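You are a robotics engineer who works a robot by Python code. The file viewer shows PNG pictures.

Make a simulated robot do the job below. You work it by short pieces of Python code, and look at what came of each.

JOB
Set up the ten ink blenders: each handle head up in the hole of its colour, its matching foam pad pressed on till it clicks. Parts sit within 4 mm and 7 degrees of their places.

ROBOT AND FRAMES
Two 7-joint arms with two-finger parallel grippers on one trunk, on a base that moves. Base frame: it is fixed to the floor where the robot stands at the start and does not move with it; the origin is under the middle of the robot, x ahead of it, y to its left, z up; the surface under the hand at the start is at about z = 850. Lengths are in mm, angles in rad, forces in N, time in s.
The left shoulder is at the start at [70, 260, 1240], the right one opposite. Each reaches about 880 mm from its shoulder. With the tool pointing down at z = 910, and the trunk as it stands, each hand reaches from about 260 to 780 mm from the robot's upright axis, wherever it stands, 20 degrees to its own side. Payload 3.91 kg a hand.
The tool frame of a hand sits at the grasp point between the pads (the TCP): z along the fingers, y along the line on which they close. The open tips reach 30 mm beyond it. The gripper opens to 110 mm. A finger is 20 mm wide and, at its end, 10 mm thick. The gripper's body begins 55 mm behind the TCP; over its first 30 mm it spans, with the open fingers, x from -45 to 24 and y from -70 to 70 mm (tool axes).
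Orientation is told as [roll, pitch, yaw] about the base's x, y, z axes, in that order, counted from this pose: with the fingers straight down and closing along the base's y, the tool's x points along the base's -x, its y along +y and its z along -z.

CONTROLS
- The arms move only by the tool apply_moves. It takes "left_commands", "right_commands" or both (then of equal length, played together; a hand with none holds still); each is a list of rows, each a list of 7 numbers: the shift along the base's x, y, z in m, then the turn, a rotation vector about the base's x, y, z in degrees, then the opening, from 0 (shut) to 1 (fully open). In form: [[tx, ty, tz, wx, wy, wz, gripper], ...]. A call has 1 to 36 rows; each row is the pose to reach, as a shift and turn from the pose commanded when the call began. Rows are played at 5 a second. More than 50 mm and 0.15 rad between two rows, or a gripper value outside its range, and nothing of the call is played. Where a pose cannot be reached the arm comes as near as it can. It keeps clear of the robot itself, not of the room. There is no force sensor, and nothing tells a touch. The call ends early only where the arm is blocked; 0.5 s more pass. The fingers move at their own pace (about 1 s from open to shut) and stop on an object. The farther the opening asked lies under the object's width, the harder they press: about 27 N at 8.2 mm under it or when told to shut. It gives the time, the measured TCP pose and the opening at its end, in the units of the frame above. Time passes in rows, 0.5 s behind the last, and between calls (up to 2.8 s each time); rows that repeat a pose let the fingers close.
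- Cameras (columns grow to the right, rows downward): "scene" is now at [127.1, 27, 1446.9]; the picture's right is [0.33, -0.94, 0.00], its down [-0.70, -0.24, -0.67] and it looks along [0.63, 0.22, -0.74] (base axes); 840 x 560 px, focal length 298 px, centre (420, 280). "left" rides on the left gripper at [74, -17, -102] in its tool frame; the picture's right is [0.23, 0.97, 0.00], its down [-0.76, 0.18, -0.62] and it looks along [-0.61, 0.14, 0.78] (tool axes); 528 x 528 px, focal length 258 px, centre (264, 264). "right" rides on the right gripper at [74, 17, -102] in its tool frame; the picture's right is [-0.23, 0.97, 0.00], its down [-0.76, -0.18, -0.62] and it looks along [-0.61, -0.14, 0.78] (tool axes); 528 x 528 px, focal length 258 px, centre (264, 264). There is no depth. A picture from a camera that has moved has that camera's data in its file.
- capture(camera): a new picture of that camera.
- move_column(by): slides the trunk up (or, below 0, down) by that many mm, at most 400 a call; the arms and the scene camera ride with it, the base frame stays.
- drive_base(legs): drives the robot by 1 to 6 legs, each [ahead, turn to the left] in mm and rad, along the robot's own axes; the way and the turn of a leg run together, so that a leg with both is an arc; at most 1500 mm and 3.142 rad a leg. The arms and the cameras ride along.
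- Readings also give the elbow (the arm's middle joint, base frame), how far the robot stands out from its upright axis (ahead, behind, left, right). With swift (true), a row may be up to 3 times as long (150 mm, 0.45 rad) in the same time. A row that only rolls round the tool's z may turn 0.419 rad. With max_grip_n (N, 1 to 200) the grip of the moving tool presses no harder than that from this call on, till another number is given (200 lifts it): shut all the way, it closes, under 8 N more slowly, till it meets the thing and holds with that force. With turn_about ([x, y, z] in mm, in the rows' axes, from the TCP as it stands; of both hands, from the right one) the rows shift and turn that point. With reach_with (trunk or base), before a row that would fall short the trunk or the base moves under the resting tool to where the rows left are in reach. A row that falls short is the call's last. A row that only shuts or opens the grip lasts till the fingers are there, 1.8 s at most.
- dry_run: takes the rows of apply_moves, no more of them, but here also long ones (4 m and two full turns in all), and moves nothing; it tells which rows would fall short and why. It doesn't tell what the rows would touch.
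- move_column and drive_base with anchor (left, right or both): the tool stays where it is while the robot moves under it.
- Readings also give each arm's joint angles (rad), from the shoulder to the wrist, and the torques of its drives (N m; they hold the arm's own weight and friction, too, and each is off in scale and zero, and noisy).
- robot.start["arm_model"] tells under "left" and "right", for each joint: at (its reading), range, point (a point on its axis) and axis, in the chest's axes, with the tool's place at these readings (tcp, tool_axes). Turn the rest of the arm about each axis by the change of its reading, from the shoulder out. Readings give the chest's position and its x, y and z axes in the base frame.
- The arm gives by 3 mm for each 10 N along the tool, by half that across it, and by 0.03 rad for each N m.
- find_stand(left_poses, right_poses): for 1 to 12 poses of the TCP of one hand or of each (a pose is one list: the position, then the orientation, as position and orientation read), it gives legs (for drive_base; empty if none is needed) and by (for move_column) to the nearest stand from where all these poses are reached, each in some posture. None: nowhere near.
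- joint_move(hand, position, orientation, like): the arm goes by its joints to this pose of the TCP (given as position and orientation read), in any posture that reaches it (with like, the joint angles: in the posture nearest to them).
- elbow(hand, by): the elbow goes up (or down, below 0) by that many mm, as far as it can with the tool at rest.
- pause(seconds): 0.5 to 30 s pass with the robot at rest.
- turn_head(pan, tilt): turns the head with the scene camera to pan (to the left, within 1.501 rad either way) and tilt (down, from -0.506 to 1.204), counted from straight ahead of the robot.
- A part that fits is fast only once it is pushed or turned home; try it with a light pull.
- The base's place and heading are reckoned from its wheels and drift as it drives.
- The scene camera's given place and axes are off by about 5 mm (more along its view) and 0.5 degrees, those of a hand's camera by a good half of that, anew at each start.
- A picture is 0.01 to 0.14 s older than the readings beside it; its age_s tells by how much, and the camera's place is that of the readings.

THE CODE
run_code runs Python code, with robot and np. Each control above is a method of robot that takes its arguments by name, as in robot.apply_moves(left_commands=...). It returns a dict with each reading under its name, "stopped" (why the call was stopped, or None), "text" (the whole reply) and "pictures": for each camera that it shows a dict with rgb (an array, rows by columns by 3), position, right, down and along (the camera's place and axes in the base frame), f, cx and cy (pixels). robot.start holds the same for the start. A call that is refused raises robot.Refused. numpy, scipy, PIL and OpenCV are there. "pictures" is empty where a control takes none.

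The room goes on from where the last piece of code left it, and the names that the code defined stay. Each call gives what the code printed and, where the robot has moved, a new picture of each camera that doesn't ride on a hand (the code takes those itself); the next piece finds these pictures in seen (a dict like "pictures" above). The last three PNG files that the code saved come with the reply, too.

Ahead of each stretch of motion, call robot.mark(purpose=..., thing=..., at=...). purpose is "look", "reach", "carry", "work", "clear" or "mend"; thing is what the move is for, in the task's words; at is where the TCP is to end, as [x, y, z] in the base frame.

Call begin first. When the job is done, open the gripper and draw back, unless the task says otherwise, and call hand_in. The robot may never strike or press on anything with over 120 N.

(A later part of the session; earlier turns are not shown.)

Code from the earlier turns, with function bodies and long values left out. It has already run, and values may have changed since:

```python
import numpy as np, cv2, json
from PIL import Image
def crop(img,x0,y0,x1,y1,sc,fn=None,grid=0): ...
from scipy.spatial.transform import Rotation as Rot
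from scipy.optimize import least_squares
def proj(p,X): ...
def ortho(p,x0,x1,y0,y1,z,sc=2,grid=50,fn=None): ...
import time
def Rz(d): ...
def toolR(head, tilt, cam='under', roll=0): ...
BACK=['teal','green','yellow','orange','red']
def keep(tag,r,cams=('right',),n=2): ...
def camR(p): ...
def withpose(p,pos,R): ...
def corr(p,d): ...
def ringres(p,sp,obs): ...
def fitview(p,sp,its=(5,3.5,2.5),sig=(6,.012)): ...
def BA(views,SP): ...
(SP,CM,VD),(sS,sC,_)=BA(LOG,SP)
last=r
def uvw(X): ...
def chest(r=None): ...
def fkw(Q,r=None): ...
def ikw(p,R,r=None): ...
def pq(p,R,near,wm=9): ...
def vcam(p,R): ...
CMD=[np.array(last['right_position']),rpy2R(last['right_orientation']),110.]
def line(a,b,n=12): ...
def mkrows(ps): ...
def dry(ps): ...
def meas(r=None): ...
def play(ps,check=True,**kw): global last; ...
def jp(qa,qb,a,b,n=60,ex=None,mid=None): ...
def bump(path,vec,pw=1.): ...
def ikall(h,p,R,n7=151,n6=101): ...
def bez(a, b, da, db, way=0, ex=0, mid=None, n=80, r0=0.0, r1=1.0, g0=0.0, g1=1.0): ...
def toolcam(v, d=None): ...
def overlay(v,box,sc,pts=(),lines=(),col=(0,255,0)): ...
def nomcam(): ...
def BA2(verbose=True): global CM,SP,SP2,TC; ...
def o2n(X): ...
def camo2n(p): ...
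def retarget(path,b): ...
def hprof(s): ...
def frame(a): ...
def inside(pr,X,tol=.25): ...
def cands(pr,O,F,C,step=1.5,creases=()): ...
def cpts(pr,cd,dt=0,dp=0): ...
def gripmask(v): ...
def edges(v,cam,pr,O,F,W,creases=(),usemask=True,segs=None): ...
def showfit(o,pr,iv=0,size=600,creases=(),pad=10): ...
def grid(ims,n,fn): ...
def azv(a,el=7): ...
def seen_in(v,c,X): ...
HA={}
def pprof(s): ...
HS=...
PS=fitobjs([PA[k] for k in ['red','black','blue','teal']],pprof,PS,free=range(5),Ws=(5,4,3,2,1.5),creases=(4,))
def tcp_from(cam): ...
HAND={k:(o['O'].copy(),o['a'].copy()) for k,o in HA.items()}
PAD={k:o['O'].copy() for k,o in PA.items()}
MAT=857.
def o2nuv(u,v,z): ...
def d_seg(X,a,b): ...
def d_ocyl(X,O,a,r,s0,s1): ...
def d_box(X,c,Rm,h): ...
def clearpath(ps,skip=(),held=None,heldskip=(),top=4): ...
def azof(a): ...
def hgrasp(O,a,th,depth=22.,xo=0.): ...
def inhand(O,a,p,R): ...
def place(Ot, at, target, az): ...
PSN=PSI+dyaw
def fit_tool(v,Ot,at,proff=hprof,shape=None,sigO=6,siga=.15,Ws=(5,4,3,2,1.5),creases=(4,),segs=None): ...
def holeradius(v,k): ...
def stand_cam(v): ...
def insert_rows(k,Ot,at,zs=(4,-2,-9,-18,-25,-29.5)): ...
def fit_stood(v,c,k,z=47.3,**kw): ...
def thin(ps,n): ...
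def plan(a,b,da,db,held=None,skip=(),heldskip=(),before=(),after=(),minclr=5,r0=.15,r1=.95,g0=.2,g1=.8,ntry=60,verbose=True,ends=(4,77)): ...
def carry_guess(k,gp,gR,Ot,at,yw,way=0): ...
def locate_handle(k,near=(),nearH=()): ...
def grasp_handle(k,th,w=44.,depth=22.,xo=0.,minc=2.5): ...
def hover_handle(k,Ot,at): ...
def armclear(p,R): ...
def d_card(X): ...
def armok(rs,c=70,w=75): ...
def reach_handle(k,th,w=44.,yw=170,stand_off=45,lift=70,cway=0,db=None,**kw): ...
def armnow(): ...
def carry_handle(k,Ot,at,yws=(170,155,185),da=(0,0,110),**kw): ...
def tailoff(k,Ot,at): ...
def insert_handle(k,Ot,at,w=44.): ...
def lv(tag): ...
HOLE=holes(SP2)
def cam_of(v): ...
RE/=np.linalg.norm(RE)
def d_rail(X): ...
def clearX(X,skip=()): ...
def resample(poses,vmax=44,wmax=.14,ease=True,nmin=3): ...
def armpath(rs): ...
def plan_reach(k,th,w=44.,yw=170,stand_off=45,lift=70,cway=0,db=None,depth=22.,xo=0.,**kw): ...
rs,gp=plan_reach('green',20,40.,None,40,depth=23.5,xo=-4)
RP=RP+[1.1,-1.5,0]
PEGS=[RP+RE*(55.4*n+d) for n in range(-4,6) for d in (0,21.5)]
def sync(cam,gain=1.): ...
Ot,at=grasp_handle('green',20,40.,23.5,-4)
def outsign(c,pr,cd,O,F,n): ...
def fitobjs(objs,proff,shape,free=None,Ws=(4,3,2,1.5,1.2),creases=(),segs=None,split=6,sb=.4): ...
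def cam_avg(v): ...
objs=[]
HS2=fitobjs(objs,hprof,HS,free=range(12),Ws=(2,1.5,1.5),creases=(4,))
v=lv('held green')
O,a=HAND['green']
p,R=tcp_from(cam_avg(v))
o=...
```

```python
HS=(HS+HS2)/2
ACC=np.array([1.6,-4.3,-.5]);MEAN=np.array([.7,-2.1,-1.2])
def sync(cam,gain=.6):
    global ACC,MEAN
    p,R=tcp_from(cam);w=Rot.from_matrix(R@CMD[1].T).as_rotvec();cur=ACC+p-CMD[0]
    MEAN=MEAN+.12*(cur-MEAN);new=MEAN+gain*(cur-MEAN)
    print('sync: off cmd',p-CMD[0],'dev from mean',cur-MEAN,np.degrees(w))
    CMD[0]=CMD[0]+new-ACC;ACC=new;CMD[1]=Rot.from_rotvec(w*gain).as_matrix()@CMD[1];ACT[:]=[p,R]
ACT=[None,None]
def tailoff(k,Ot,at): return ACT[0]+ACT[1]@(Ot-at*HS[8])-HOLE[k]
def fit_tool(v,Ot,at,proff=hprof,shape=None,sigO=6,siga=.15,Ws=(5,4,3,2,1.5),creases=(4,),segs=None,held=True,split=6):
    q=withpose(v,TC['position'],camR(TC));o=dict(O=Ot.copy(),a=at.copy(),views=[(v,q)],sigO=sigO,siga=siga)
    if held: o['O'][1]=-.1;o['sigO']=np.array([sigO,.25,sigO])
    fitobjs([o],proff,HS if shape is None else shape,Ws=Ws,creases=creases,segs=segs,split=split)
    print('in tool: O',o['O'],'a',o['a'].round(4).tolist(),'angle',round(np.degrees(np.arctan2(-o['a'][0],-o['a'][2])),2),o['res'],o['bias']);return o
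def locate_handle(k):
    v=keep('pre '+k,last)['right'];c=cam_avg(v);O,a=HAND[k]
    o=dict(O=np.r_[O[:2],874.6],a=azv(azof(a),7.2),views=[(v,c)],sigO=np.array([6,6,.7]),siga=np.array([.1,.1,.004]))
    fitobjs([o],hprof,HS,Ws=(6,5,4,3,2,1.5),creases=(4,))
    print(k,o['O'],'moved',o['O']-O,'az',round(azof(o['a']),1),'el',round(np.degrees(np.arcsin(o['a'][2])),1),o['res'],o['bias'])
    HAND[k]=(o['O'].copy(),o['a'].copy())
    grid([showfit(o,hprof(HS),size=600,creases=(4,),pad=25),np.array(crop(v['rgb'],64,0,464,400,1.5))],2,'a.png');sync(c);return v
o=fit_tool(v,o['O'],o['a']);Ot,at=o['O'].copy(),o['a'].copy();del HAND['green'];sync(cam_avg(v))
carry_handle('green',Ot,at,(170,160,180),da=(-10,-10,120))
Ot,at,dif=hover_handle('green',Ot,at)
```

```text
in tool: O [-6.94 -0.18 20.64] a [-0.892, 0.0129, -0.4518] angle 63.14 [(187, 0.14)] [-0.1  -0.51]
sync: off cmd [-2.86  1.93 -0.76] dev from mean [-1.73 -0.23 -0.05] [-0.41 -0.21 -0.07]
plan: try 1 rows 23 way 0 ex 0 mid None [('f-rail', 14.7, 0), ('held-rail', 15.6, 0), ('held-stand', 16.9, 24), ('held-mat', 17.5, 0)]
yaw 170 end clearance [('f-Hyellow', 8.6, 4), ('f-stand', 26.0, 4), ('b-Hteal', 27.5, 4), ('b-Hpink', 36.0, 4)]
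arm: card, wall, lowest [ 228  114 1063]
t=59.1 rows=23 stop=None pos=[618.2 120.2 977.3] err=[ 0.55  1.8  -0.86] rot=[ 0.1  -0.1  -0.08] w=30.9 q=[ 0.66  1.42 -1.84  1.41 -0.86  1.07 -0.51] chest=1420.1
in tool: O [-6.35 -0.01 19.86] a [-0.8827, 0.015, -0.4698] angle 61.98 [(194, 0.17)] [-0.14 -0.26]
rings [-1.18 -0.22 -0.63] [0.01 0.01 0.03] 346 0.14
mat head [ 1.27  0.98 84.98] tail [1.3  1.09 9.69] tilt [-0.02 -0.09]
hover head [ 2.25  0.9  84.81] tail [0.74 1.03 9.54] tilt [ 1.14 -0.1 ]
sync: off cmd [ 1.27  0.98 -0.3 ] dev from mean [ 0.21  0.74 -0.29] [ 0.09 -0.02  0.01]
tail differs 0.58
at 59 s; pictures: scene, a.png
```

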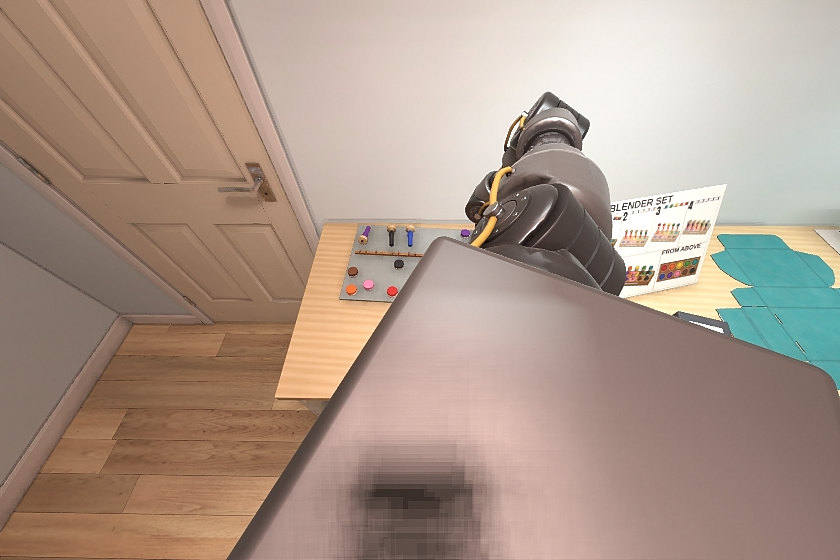

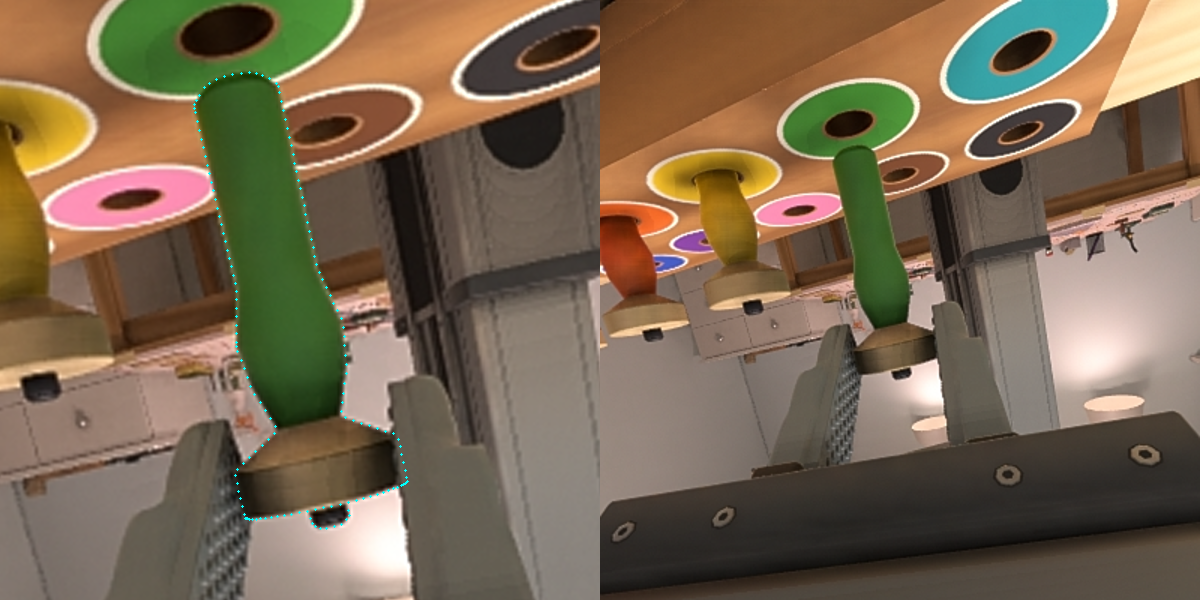

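```python
def insert_handle(k,Ot,at,w=44.):
    zs=(4,-2,-9,-18,-25,-29.2)
    if np.linalg.norm(tailoff(k,Ot,at)[:2])>2.2:
        rs=insert_rows(k,Ot,at,(5,2.5));play(rs)
        v=keep('rim '+k,last)['right'];sync(stand_cam(v));e=tailoff(k,Ot,at);print('tail at rim',e)
        if np.linalg.norm(e[:2])>1.8: raise RuntimeError('off')
        zs=(1,-3,-10,-18,-25,-29.2)
    rs=insert_rows(k,Ot,at,zs);print(clearpath(rs))
    robot.mark(purpose='carry',thing=k+' handle',at=rs[-1][0].tolist());play(rs)
    v=keep('in '+k,last)['right'];c=stand_cam(v);o=fit_stood(v,c,k);p,R=tcp_from(c)
    print('tcp-cmd',p-CMD[0],'head by hand',p+R@Ot-HOLE[k])
    Image.fromarray(showfit(o,hprof(HS),size=600,creases=(4,),pad=25)).save('b.png')
    e=o['O']-HOLE[k]-[0,0,47.3];e2=p+R@Ot-o['O']
    if np.abs(e[:2]).max()>2.6 or abs(e[2])>1.5 or np.abs(e2).max()>2.8 or o['res'][0][1]>.35: raise RuntimeError('check insertion')
    robot.mark(purpose='clear',thing=k+' handle',at=CMD[0].tolist());play([(CMD[0],CMD[1],w)],check=False)
    v=keep('rel '+k,last)['right'];c=stand_cam(v);fit_stood(v,c,k)
    HAND[k]=(HOLE[k]+[0,0,47.3],np.array([0,0,1.]));sync(c)
insert_handle('green',Ot,at)
O,a=HAND['teal']
for th in (40,34,28):
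    gp,gR=hgrasp(O,a,th);print(th,clearpath(line((gp-45*gR[:,2],gR,44),(gp,gR,44),6)))
rs,gp=plan_reach('teal',32,44.,175)
print(np.array([np.r_[x[0],x[1][:,2]] for x in rs]))
```

```text
[('f-stand', 26.7, 5), ('b-Hteal', 28.7, 5), ('f-Hyellow', 29.7, 5), ('b-Hpink', 37.8, 5)]
t=60.6 rows=6 stop=None pos=[616.4 117.8 940.3] err=[-0.73 -0.62  1.05] rot=[-0.2  -0.16 -0.05] w=30.9 q=[ 0.63  1.33 -1.91  1.32 -0.72  1.09 -0.45] chest=1420.1
rings [-0.76 -0.85 -0.4 ] [0.05 0.06 0.08] 276 0.2
green stands [-0.57 -0.14 47.62] [0.06 0.14] [(111, 0.11)]
tcp-cmd [-0.38 -0.05  1.59] head by hand [-0.37 -0.08 47.63]
t=61.2 rows=1 stop=None pos=[615.8 117.2 939.2] err=[-1.33 -1.22 -0.05] rot=[-0.17 -0.11  0.01] w=43.5 q=[ 0.63  1.33 -1.9   1.32 -0.71  1.09 -0.45] chest=1419.9
rings [-0.54 -0.52 -0.57] [0.04 0.04 0.08] 268 0.19
green stands [-0.36 -0.48 47.6 ] [ 0.68 -0.12] [(159, 0.13)]
sync: off cmd [-1.35 -0.46  0.13] dev from mean [-1.08 -0.01 -0.04] [-0.17 -0.13  0.03]
40 [('f-mat', 4.6, 6), ('f-Hteal', 5.7, 6), ('b-Hyellow', 9.7, 0), ('b-Hgreen', 12.3, 5)]
34 [('f-mat', 4.9, 6), ('f-Hteal', 5.7, 6), ('b-Hgreen', 12.3, 5), ('b-Hyellow', 14.8, 3)]
28 [('f-mat', 5.4, 6), ('f-Hteal', 5.7, 6), ('b-Hgreen', 12.4, 6), ('b-Hyellow', 22.6, 4)]
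plan: try 1 rows 18 way 0 ex 0 mid None [('f-Hgreen', 5.2, 0), ('f-Hyellow', 10.6, 0), ('b-Hyellow', 27.3, 24), ('f-Hteal', 34.1, 24)]
[(230, 196, 1045), (227, 189, 1097), (231, 203, 1129), (246, 221, 1150), (268, 246, 1162), (267, 257, 1163), (283, 267, 1153), (308, 274, 1130), (339, 266, 1100)]
[[625.32 119.13 958.04  -0.88  -0.09  -0.46]
 [639.83 121.87 979.2   -0.86  -0.07  -0.51]
 [647.1  123.55 985.97  -0.81  -0.05  -0.59]
 [652.91 124.98 989.54  -0.75  -0.04  -0.66]
 [657.92 126.25 991.25  -0.69  -0.04  -0.73]
 [662.4  127.39 991.67  -0.62  -0.04  -0.79]
 [666.49 128.41 991.09  -0.54  -0.05  -0.84]
 [670.29 129.32 989.67  -0.46  -0.07  -0.88]
 [673.85 130.11 987.5   -0.38  -0.1   -0.92]
 [677.2  130.77 984.6   -0.3   -0.14  -0.94]
 [680.39 131.28 981.    -0.21  -0.18  -0.96]
 [683.43 131.63 976.64  -0.14  -0.23  -0.96]
 [686.34 131.76 971.44  -0.06  -0.28  -0.96]
 [689.13 131.6  965.21   0.01  -0.34  -0.94]
 [691.81 131.02 957.55   0.08  -0.4   -0.91]
 [694.4  129.68 947.53   0.14  -0.47  -0.87]
 [695.93 128.04 938.98   0.17  -0.5   -0.85]
 [696.88 126.07 930.96   0.17  -0.5   -0.85]]
at 61 s; pictures: scene, b.png
```

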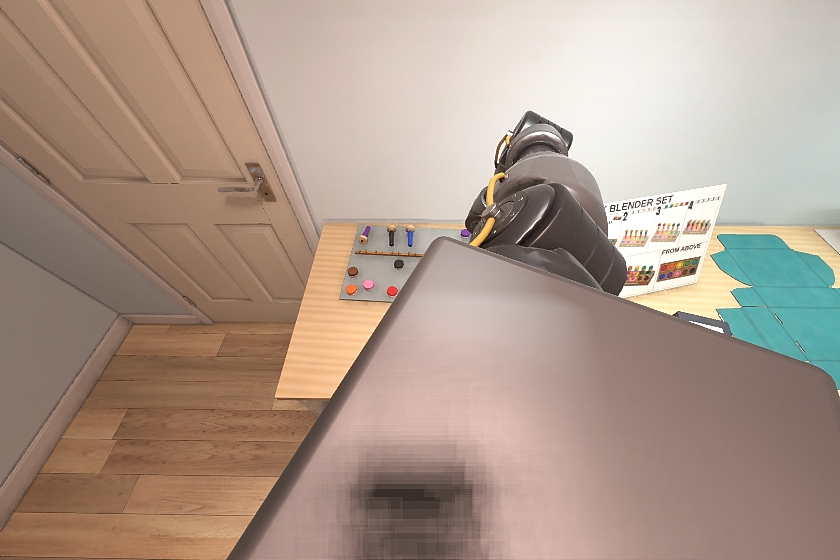

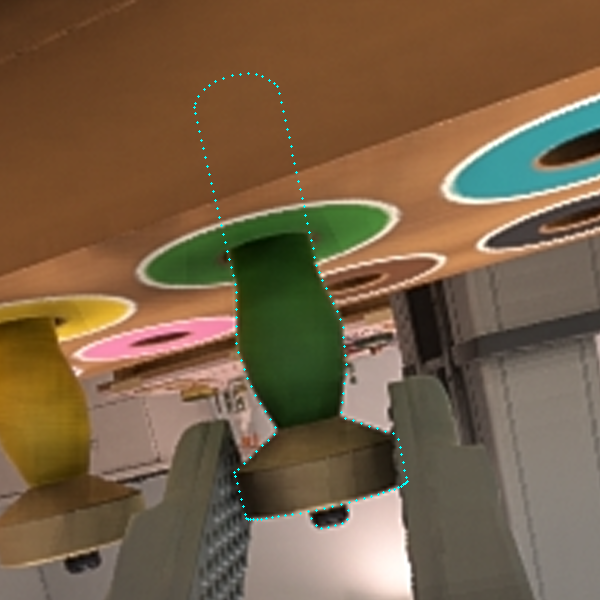

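```python
robot.mark(purpose='reach',thing='teal handle',at=gp.tolist());play(rs)
v=locate_handle('teal')
```

```text
t=65.3 rows=18 stop=None pos=[697.5 125.4 930.1] err=[ 0.62 -0.67 -0.86] rot=[ 0.17 -0.05  0.09] w=43.5 q=[ 0.84  1.32 -1.78  1.81 -1.28 -0.38  1.64] chest=1418.4
teal [705.97  95.68 874.7 ] moved [-0.61 -1.01 -0.04] az 108.0 el 7.1 [(288, 0.13)] [-0.11 -0.42]
sync: off cmd [ 0.29 -0.76 -0.17] dev from mean [-0.31 -0.68 -0.17] [ 0.13 -0.02  0.1 ]
at 65 s; pictures: scene, a.png
```

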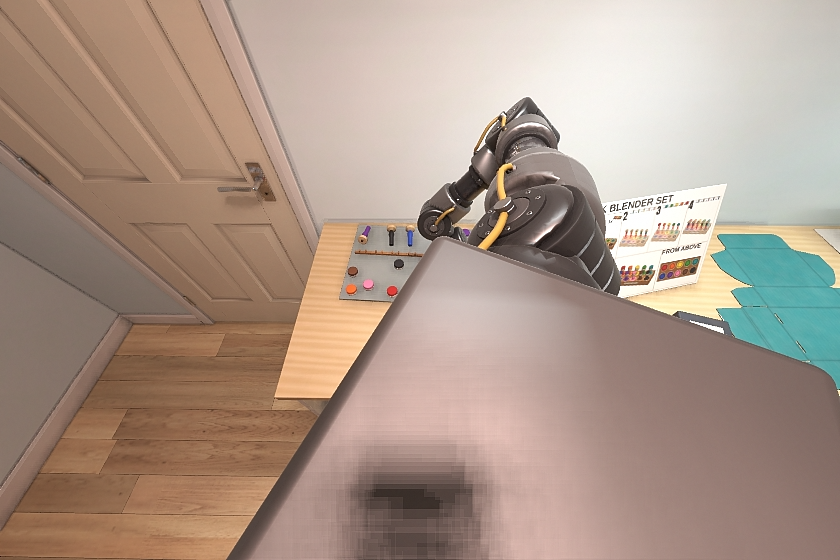

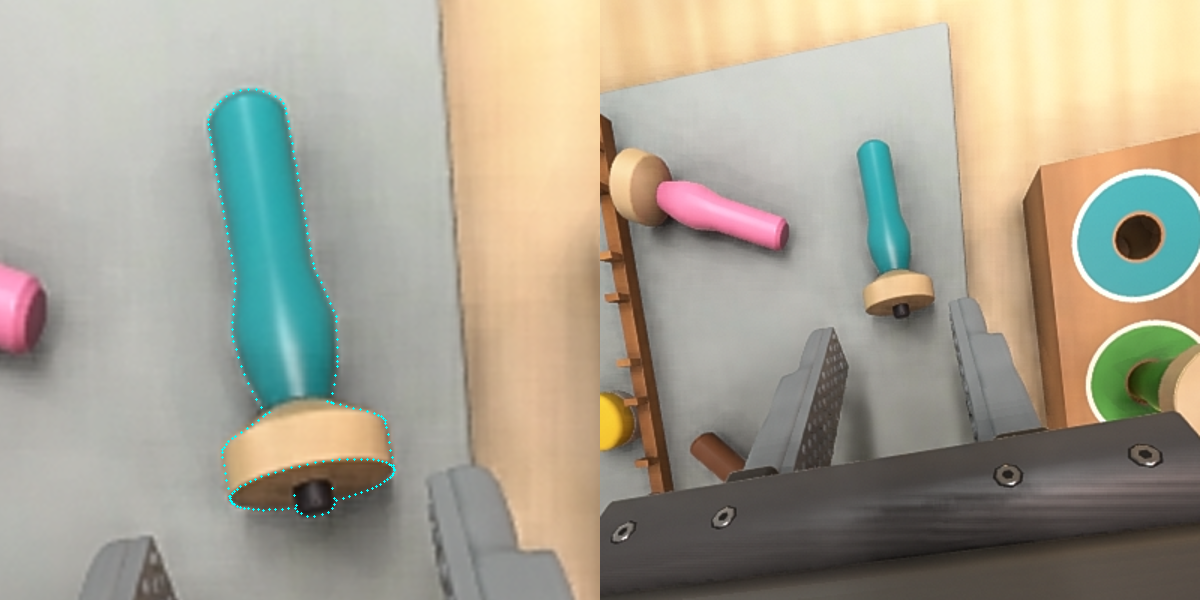

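```python
Ot,at=grasp_handle('teal',32,44.)
carry_handle('teal',Ot,at,(175,165,182),da=(25,0,130))
Ot,at,dif=hover_handle('teal',Ot,at)
```

```text
approach [('f-mat', 5.0, 10), ('f-Hteal', 5.5, 8), ('b-Hgreen', 11.6, 10), ('b-Hyellow', 17.0, 8)]
t=67.2 rows=5 stop=None pos=[704.  103.6 893.1] err=[0.22 1.18 0.32] rot=[-0.07  0.13 -0.25] w=30.9 q=[ 0.74  1.28 -1.81  1.7  -1.14 -0.39  1.56] chest=1418.4
in tool: O [-2.93 -0.12 20.08] a [-0.7738, 0.0061, -0.6334] angle 50.7 [(224, 0.13)] [-0.07 -0.42]
plan: try 1 rows 17 way 0 ex 0 mid None [('b-Hgreen', 15.8, 0), ('held-stand', 16.9, 24), ('held-mat', 18.5, 0), ('f-mat', 23.7, 0)]
yaw 175 end clearance [('f-Hgreen', 9.4, 4), ('f-stand', 29.3, 4), ('b-Hpink', 61.3, 4), ('f-mat', 62.0, 4)]
arm: card, wall, lowest [ 200  223 1075]
t=71.1 rows=17 stop=None pos=[629.5  65.2 983.8] err=[ 0.48  1.2  -1.67] rot=[-0.15  0.16  0.03] w=30.9 q=[ 0.67  1.58 -1.89  1.62 -0.75  0.78 -0.51] chest=1418.2
in tool: O [-1.98  0.09 18.77] a [-0.7654, 0.007, -0.6435] angle 49.95 [(221, 0.21)] [-0.14 -0.32]
rings [-0.1   0.06 -0.06] [-0.01  0.1  -0.09] 272 0.09
mat head [-0.01  1.56 84.08] tail [-0.26  1.41  8.79] tilt [0.19 0.12]
hover head [ 1.62  1.65 84.17] tail [0.39 1.38 8.9 ] tilt [0.94 0.2 ]
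sync: off cmd [ 0.02  1.59 -1.27] dev from mean [-0.14  1.05 -1.21] [-0.12  0.19  0.04]
tail differs 0.65
at 71 s; pictures: scene, a.png
```

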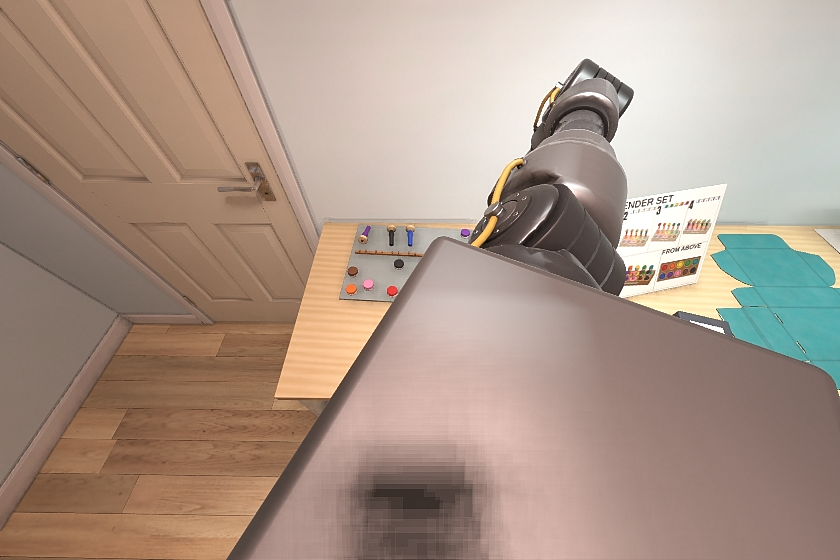

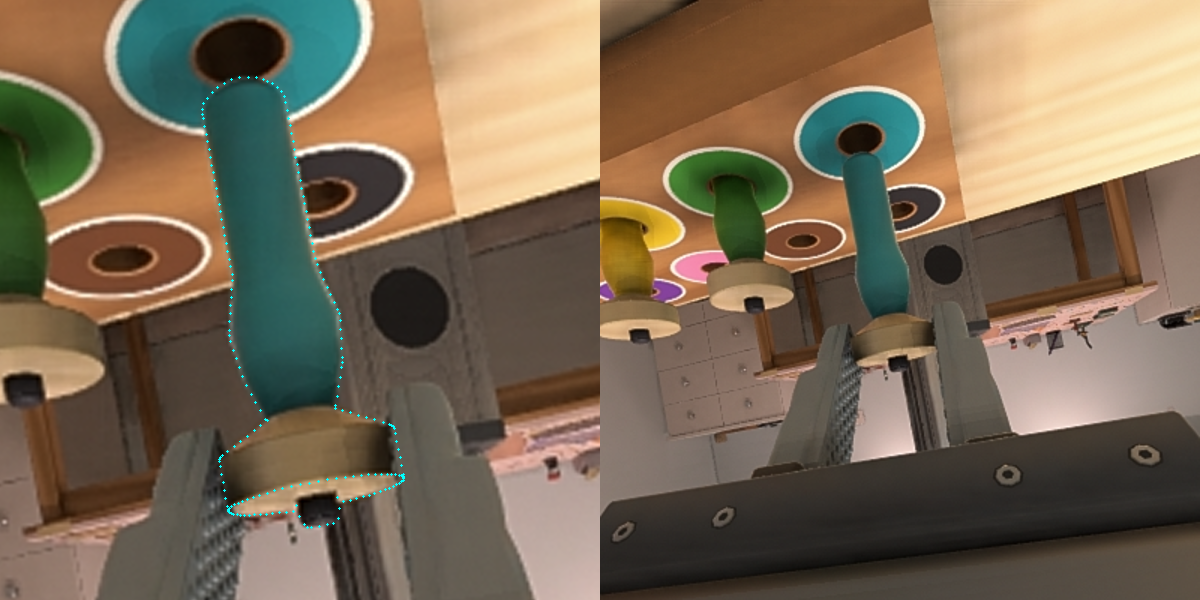

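```python
insert_handle('teal',Ot,at)
v=lv('pre teal');O,a=HAND['pink']
o=dict(O=np.r_[O[:2],874.6],a=a.copy(),views=[(lv(t),cam_avg(lv(t))) for t in ('pre teal','held teal')],sigO=np.array([6,6,.5]),siga=np.array([.1,.1,.004]))
fitobjs([o],hprof,HS,Ws=(7,5,4,3,2,1.5),creases=(4,));print(o['O'],azof(o['a']),o['res']);HAND['pink']=(o['O'].copy(),o['a'].copy())
ims=[]
for tag in ['pre teal','pre yellow']:
    a_=ortho(cam_avg(lv(tag)),800,910,0,200,874.3,5,grid=10)
    for g in PEGS: cv2.circle(a_,(int((200-g[1])*5),int((910-g[0])*5)),4,(0,255,0),-1)
    ims.append(a_)
grid(ims,1,'a.png')
```

```text
[('f-Hgreen', 28.2, 5), ('f-stand', 29.7, 5), ('f-mat', 62.4, 5), ('b-Hpink', 62.8, 5)]
t=72.5 rows=6 stop=None pos=[628.5  62.7 948. ] err=[ 0.37 -1.26  1.67] rot=[-0.01  0.1  -0.14] w=30.9 q=[ 0.61  1.5  -1.92  1.53 -0.63  0.8  -0.47] chest=1418.2
rings [-1.72  0.47 -0.25] [ 0.01 -0.02  0.09] 263 0.13
teal stands [-0.34  0.37 47.8 ] [0.04 0.09] [(129, 0.16)]
tcp-cmd [-0.41  0.33  1.68] head by hand [-0.44  0.33 47.81]
t=73.3 rows=1 stop=None pos=[628.7  62.7 947.9] err=[ 0.57 -1.26  1.57] rot=[ 0.03  0.11 -0.18] w=43.7 q=[ 0.61  1.5  -1.92  1.53 -0.63  0.8  -0.47] chest=1418.2
rings [-1.74  0.41 -0.25] [-0.   -0.01  0.1 ] 254 0.13
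teal stands [ 0.25  0.23 47.57] [1.14 0.11] [(206, 0.13)]
sync: off cmd [-0.21  0.33  1.59] dev from mean [-0.26  0.85  0.76] [-0.05  0.11 -0.  ]
[843.41  52.92 874.38] -10.912622036514444 [(168, 0.19), (197, 0.13)]
at 73 s; pictures: scene, b.png, a.png
```

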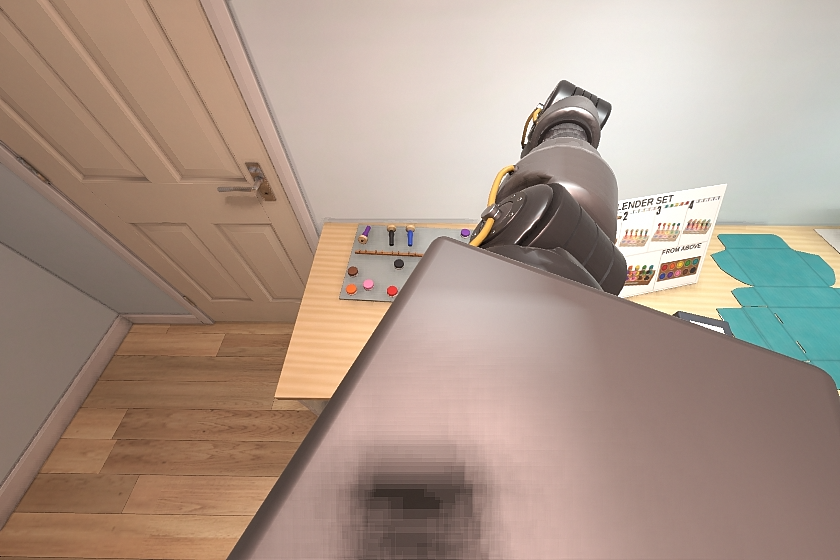

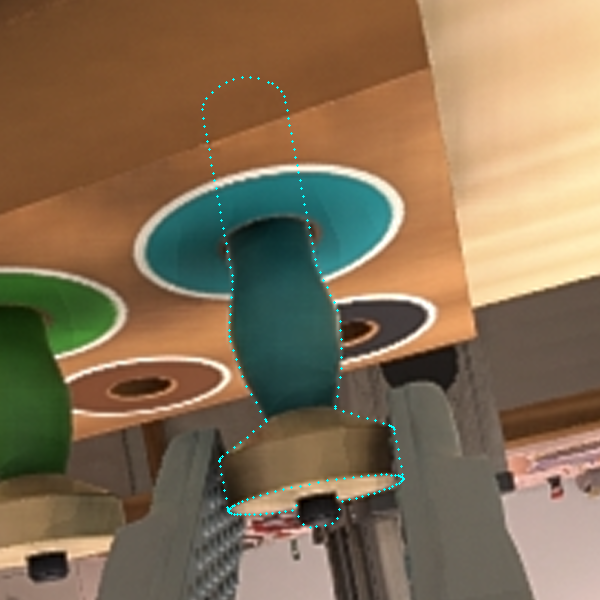

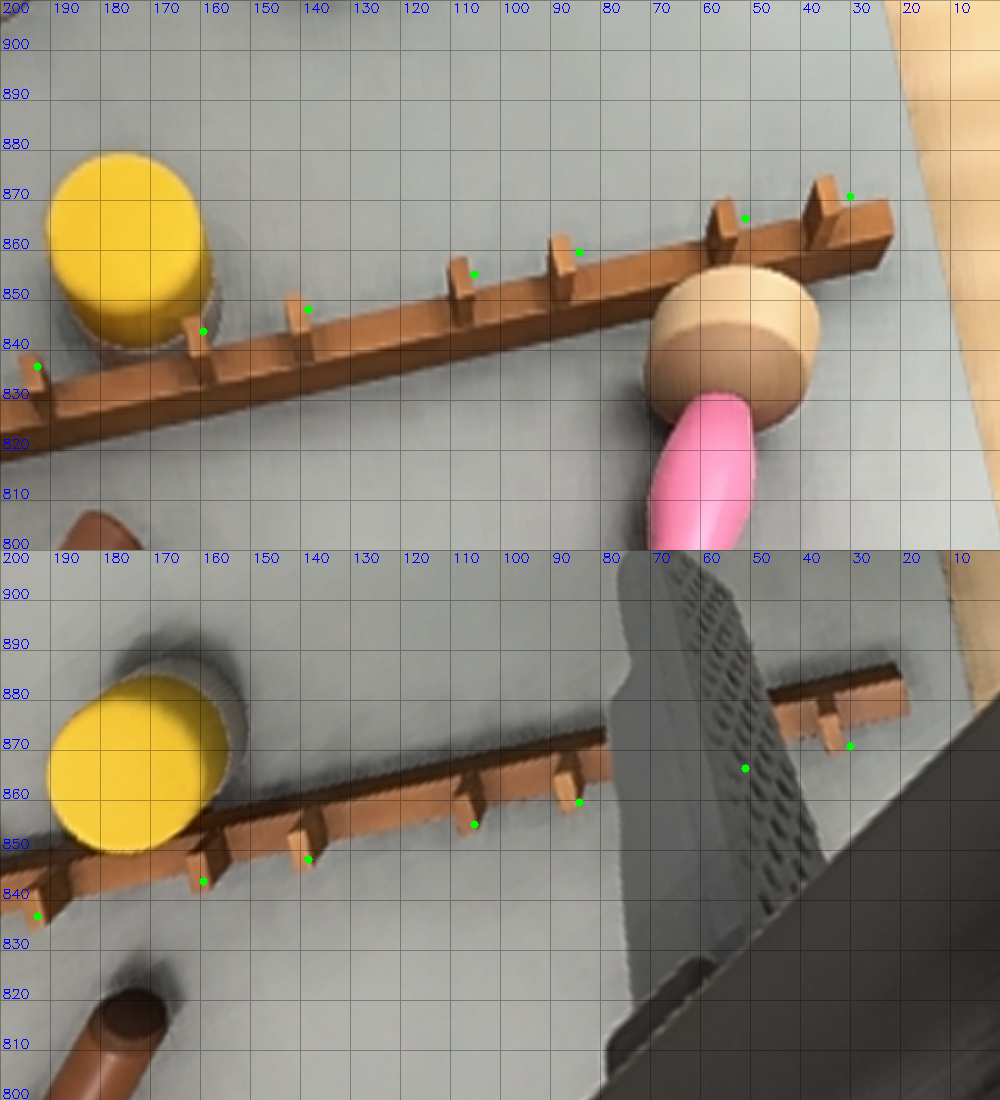

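```python
RP=np.array([808.8,323.3,0]);RE=np.array([872.3,34.3,0])-RP;RE/=np.linalg.norm(RE);RRm=Rz(azof(RE));PEGS=[RP+RE*(54.95*n+d) for n in range(-4,6) for d in (0,21.2)]
def d_rail(X):
    d=d_box(X,RP+RE*39+[0,0,MAT],RRm,np.array([272,4.3,9.3]))
    Y=X[d<40]
    return min([d.min()]+([d_box(Y,g+[0,0,MAT],RRm,np.array([1.8,4.3,17.7])).min() for g in PEGS] if len(Y) else []))
PAD0=dict(PAD)
O,a=HAND['pink']
for th in (33,30,27):
  for dep,xo in ((23,-4),(25,-2),(26,0)):
    gp,gR=hgrasp(O,a,th,dep,xo);ac=armclear(gp,gR);print(th,dep,xo,clearpath(line((gp-30*gR[:,2]+[0,0,10],gR,40),(gp,gR,40),10)),ac)
    Ot_,at_=inhand(O,a,gp,gR)
    for withp in (0,1):
      PAD=dict(PAD0)
      if withp:
        for k in BACK: PAD[k]=HOLE[k]+[0,0,47.5+20.3]
      s=[]
      for yw in (135,150,180):
        hp,hR=place(Ot_,at_,HOLE['pink']+[0,0,47],PSN+yw);s.append((yw,clearpath([(hp,hR,42)],top=1)[0][:2]))
      print('     pads on' if withp else '     no pads',s)
PAD=dict(PAD0)
```

```text
33 23 -4 [('f-Hpink', 3.7, 9), ('f-rail', 5.3, 10), ('f-mat', 7.7, 10), ('b-wall', 28.6, 0)] ('card', np.float64(57.0), np.float64(61.0), 'wall', np.float64(54.0), 'margin', np.float64(0.25))
     no pads [(135, ('f-Hyellow', 1.3)), (150, ('f-Hyellow', 7.0)), (180, ('f-Hgreen', 17.5))]
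     pads on [(135, ('f-Pyellow', -7.6)), (150, ('f-Pyellow', -4.9)), (180, ('b-Pyellow', 3.6))]
33 25 -2 [('f-Hpink', 3.7, 9), ('f-rail', 4.4, 10), ('f-mat', 8.3, 10), ('b-wall', 26.1, 0)] None
     no pads [(135, ('f-Hyellow', 3.3)), (150, ('f-Hyellow', 8.6)), (180, ('f-Hgreen', 19.1))]
     pads on [(135, ('f-Pyellow', -7.8)), (150, ('f-Pyellow', -4.8)), (180, ('b-Pyellow', 6.4))]
33 26 0 [('f-Hpink', 3.7, 10), ('f-rail', 4.3, 10), ('f-mat', 8.0, 10), ('b-wall', 24.1, 0)] None
     no pads [(135, ('f-Hyellow', 5.4)), (150, ('f-Hyellow', 10.6)), (180, ('f-Hgreen', 20.8))]
     pads on [(135, ('f-Pyellow', -5.8)), (150, ('f-Pyellow', -2.7)), (180, ('b-Pyellow', 8.5))]
30 23 -4 [('f-Hpink', 3.7, 8), ('f-rail', 5.5, 10), ('f-mat', 7.7, 10), ('b-card', 38.7, 10)] ('card', np.float64(33.0), np.float64(79.0), 'wall', np.float64(62.0), 'margin', np.float64(0.37))
     no pads [(135, ('b-Hteal', -0.6)), (150, ('f-Hyellow', 5.1)), (180, ('f-Hgreen', 15.5))]
     pads on [(135, ('f-Pyellow', -9.0)), (150, ('f-Pyellow', -7.0)), (180, ('b-Pyellow', 1.5))]
30 25 -2 [('f-Hpink', 3.7, 10), ('f-rail', 4.5, 10), ('f-mat', 8.5, 10), ('b-wall', 36.7, 0)] ('card', np.float64(36.0), np.float64(80.0), 'wall', np.float64(60.0), 'margin', np.float64(0.32))
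     no pads [(135, ('b-Hteal', -0.2)), (150, ('f-Hyellow', 7.0)), (180, ('f-Hgreen', 17.3))]
     pads on [(135, ('f-Pyellow', -8.2)), (150, ('f-Pyellow', -6.2)), (180, ('b-Pyellow', 2.9))]
30 26 0 [('f-Hpink', 3.7, 10), ('f-rail', 4.3, 10), ('f-mat', 8.3, 10), ('b-wall', 34.7, 0)] ('card', np.float64(39.0), np.float64(81.0), 'wall', np.float64(58.0), 'margin', np.float64(0.3))
     no pads [(135, ('b-Hteal', 0.7)), (150, ('f-Hyellow', 8.9)), (180, ('f-Hgreen', 18.9))]
     pads on [(135, ('f-Pyellow', -7.8)), (150, ('f-Pyellow', -4.9)), (180, ('b-Pyellow', 4.7))]
27 23 -4 [('f-Hpink', 3.7, 8), ('f-rail', 5.8, 10), ('f-mat', 7.8, 10), ('b-card', 39.5, 10)] ('card', np.float64(21.0), np.float64(77.0), 'wall', np.float64(71.0), 'margin', np.float64(0.48))
     no pads [(135, ('b-Hteal', 0.0)), (150, ('f-Hyellow', 3.1)), (180, ('f-Hgreen', 13.6))]
     pads on [(135, ('f-Pyellow', -8.3)), (150, ('f-Pyellow', -9.5)), (180, ('b-Porange', 1.6))]
27 25 -2 [('f-Hpink', 3.7, 9), ('f-rail', 4.7, 10), ('f-mat', 8.7, 10), ('b-card', 39.2, 10)] ('card', np.float64(23.0), np.float64(78.0), 'wall', np.float64(69.0), 'margin', np.float64(0.46))
     no pads [(135, ('b-Hteal', -0.3)), (150, ('f-Hyellow', 5.6)), (180, ('f-Hgreen', 15.2))]
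     pads on [(135, ('f-Pyellow', -8.9)), (150, ('f-Pyellow', -7.1)), (180, ('b-Pyellow', 3.2))]
27 26 0 [('f-Hpink', 3.7, 10), ('f-rail', 4.3, 10), ('f-mat', 8.7, 10), ('b-card', 38.9, 10)] ('card', np.float64(25.0), np.float64(78.0), 'wall', np.float64(67.0), 'margin', np.float64(0.44))
     no pads [(135, ('b-Hteal', -0.5)), (150, ('f-Hyellow', 7.2)), (180, ('f-Hgreen', 17.0))]
     pads on [(135, ('f-Pyellow', -8.4)), (150, ('f-Pyellow', -6.8)), (180, ('b-Pyellow', 3.0))]
at 73 s; pictures: none, as the robot has not moved
```

```python
PH=20.3;HT=47.55
def pgrasp(O,az,tl):
    R=toolR(az,tl);d=min(8.,(7.6-10*np.sin(np.radians(abs(tl))))/np.cos(np.radians(tl)))
    return O-[0,0,9.]-R@np.array([0,0,30-d]),R
def ang(Ra,Rb): return np.degrees(Rot.from_matrix(Ra@Rb.T).magnitude())
def bestm(p,R):
    Q,m=ikw(p,R);k=(Q[:,2]<.3)&(Q[:,1]<1.9) if len(Q) else []
    return (m[k].max(),Q[k][m[k].argmax()]) if np.any(k) else (0,None)
def pad_options(k,tls=(10,15,20,25,30),n=6,w=44):
    out=[]
    for tl in tls:
        picks=[]
        for az in range(-180,180,15):
            gp,gR=pgrasp(PAD[k],az,tl);m,q=bestm(gp,gR)
            if m<.2: continue
            m=min(m,bestm(gp+[0,0,45],gR)[0])
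            if m<.2: continue
            cl=clearpath([(gp,gR,w),(gp-25*gR[:,2],gR,w),(gp-45*gR[:,2],gR,w)],('mat','P'+k),top=1)[0]
            if cl[1]<(6 if cl[0][0]=='f' else 12) or (cl[0] in('b-wall','b-card') and cl[1]<25): continue
            picks.append((az,m,gR,q,cl))
        gp,gR=pgrasp(PAD[k],0,tl);Ot,at=inhand(PAD[k],np.array([0,0,1.]),gp,gR)
        for yw in range(140,221,10):
            hp,hR=place(Ot,at,HOLE[k]+[0,0,HT+PH],PSN+yw);m,qp=bestm(hp,hR);m=min(m,bestm(hp+[0,0,30],hR)[0])
            if m<.15: continue
            cl=clearpath([(hp,hR,42)],('H'+k,'P'+k),top=1)[0]
            if cl[1]<5: continue
            for az,m2,gR,q,c2 in picks:
                cost=ang(CMD[1],gR)+ang(gR,hR)*1.3+300*(max(0,.35-m)+max(0,.35-m2))+1.0*tl+25*max(0,abs(q[6]-qp[6])-2.4)*4
                out.append((round(cost),tl,az,yw,round(float(m2),2),round(float(m),2),c2[:2],cl[:2],round(ang(gR,hR))))
    out.sort(key=lambda x:x[0])
    for x in out[:n]: print(x)
    return out
t0=time.time();opt=pad_options('teal');print(time.time()-t0)
```

```text
(52, 20, -165, 180, 0.66, 0.4, ('f-Hbrown', 38.1), ('f-Hgreen', 12.1), 1)
(52, 25, -165, 180, 0.59, 0.46, ('f-Hbrown', 35.2), ('f-Hgreen', 12.1), 1)
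(52, 30, -165, 180, 0.56, 0.54, ('f-Hbrown', 31.7), ('f-Hgreen', 12.1), 1)
(57, 15, -165, 180, 0.6, 0.33, ('f-Hbrown', 40.5), ('f-Hgreen', 12.0), 1)
(58, 20, -180, 160, 0.74, 0.41, ('f-Hbrown', 44.4), ('f-Hgreen', 13.8), 4)
(58, 25, -180, 160, 0.72, 0.48, ('f-Hbrown', 41.2), ('f-Hgreen', 14.9), 4)
13.548449516296387
at 73 s; pictures: none, as the robot has not moved
```

```python
UP=np.array([0,0,1.])
def reach_pad(k,az,tl,yw,w=44.,so=42,lift=60,**kw):
    gp,gR=pgrasp(PAD[k],az,tl);Ot,at=inhand(PAD[k],UP,gp,gR);pre=(gp-so*gR[:,2],gR,w)
    hp,hR=place(Ot,at,HOLE[k]+[0,0,HT+PH+15],PSN+yw)
    aft=bez((gp,gR,0),(hp,hR,0),np.array([0,0,110]),np.array([0,0,50]),r0=.12,r1=.95)[16::16]+[(hp-[0,0,22],hR,0)]
    rs=plan(tuple(CMD),pre,-40*CMD[1][:,2]+[0,0,lift],-30*gR[:,2]+[0,0,30],after=[(gp,gR,w)]+aft,**kw)
    if not armok(rs): raise RuntimeError('arm')
    robot.mark(purpose='reach',thing=k+' foam pad',at=gp.tolist());play(rs)
def locate_pad(k):
    v=keep('prep '+k,last)['right'];c=cam_avg(v);O=PAD[k]
    o=dict(O=np.r_[O[:2],876.9],a=UP.copy(),views=[(v,c)],sigO=np.array([6,6,.5]),siga=.001)
    fitobjs([o],pprof,PS,Ws=(7,5,4,3,2,1.5),creases=(4,),split=4)
    print(k,o['O'],'moved',o['O']-O,o['res'],o['bias']);PAD[k]=o['O'].copy()
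    grid([showfit(o,pprof(PS),size=600,creases=(4,),pad=25),np.array(crop(v['rgb'],64,0,464,400,1.5))],2,'a.png');sync(c);return o
reach_pad('teal',-165,20,180)
o=locate_pad('teal')
```

```text
plan: try 4 rows 8 way 0 ex 0 mid None [('f-Hteal', 5.9, 0), ('f-Hgreen', 10.6, 0), ('f-Pteal', 39.0, 24), ('f-Hbrown', 44.7, 24)]
arm: card, wall, lowest [ 200  197 1089]
t=75.4 rows=8 stop=None pos=[697.4 223.3 929.6] err=[ 0.77 -0.72 -1.99] rot=[0.13 0.15 0.04] w=43.7 q=[ 0.83  1.43 -1.69  1.58 -0.83  0.23 -0.34] chest=1421.2
teal [674.36 217.92 876.98] moved [ 0.04 -0.11 -0.14] [(133, 0.18)] [ 0.24 -0.14]
sync: off cmd [ 1.25 -0.88 -1.61] dev from mean [ 0.96 -0.33 -1.02] [0.03 0.13 0.09]
at 75 s; pictures: scene, a.png
```

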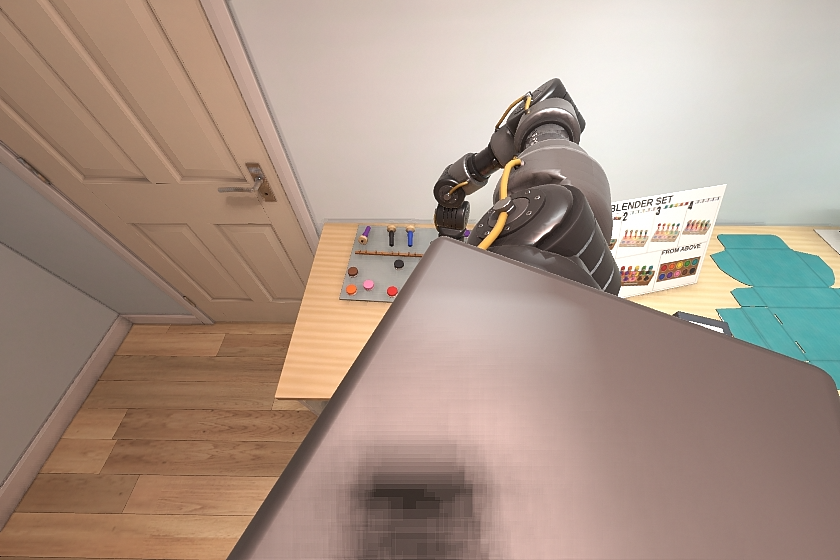

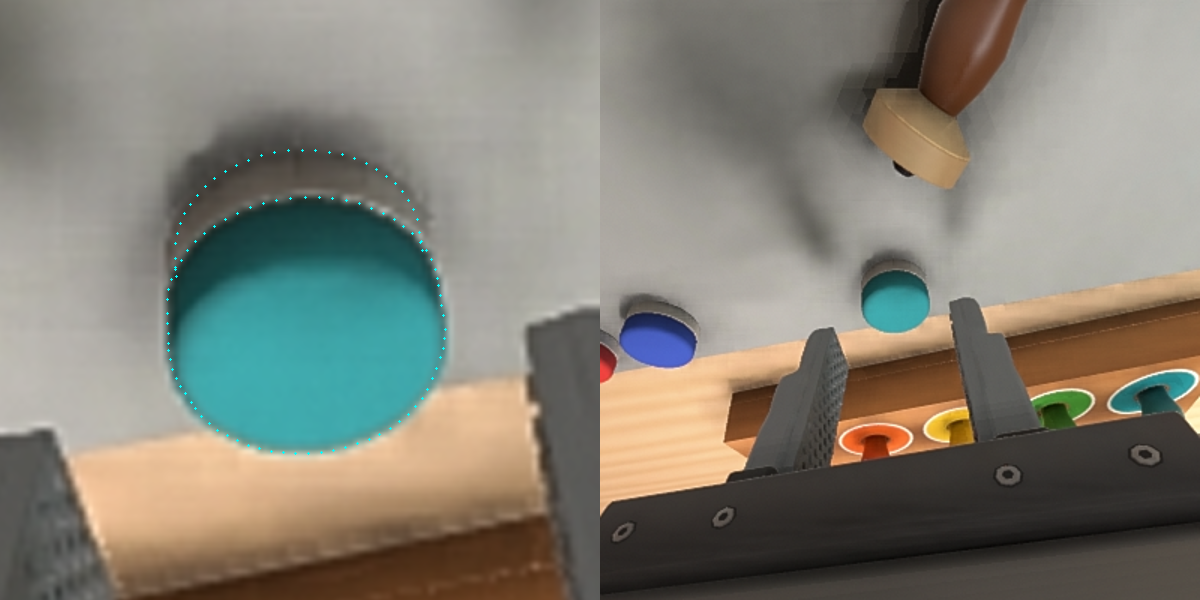

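```python
objs=[]
for k,t in [('teal','prep teal'),('blue','prep teal'),('black','pre red'),('black','at red'),('teal','pre red'),('yellow','pre yellow'),('brown','pre orange'),('purple','pre green')]:
    v=lv(t);objs.append(dict(O=np.r_[PAD[k][:2],876.7],a=UP.copy(),views=[(v,cam_avg(v))],sigO=np.array([6,6,.5]),siga=.001,nm=k+'/'+t))
PS2=np.array([15.7,3,10.5,15.9,19.3])
fitobjs(objs,pprof,PS2,Ws=(6,4,3,2),creases=(4,),split=4,segs=(1,2,3,4))
for o in objs:o['O'][2]=876.7
PS2=fitobjs(objs,pprof,PS2,free=range(5),Ws=(2,1.5,1.5,1.2),creases=(4,),split=4,sb=.2);print(PS,PS2)
for o in objs: print(o['nm'],o['O'],o['bias'],o['res'])
grid([showfit(o,pprof(PS2),size=400,creases=(4,),pad=6) for o in objs],4,'a.png')
```

```text
[15.7   4.94 11.4  14.53 20.51] [15.64  2.5   9.85 15.65 17.89]
teal/prep teal [675.16 217.98 876.51] [-0.02  0.05] [(154, 0.13)]
blue/prep teal [653.12 332.78 876.48] [-0.08  0.  ] [(129, 0.1)]
black/pre red [746.58 393.65 876.84] [0.06 0.02] [(102, 0.1)]
black/at red [746.65 393.09 876.74] [ 0.01 -0.07] [(117, 0.12)]
teal/pre red [676.   218.61 876.71] [-0.01  0.05] [(91, 0.12)]
yellow/pre yellow [865.54 174.3  876.76] [ 0.02 -0.01] [(126, 0.12)]
brown/pre orange [675.97 523.31 876.77] [0.06 0.1 ] [(138, 0.1)]
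purple/pre green [940.36 215.38 876.63] [-0.03  0.03] [(83, 0.12)]
at 75 s; pictures: a.png
```

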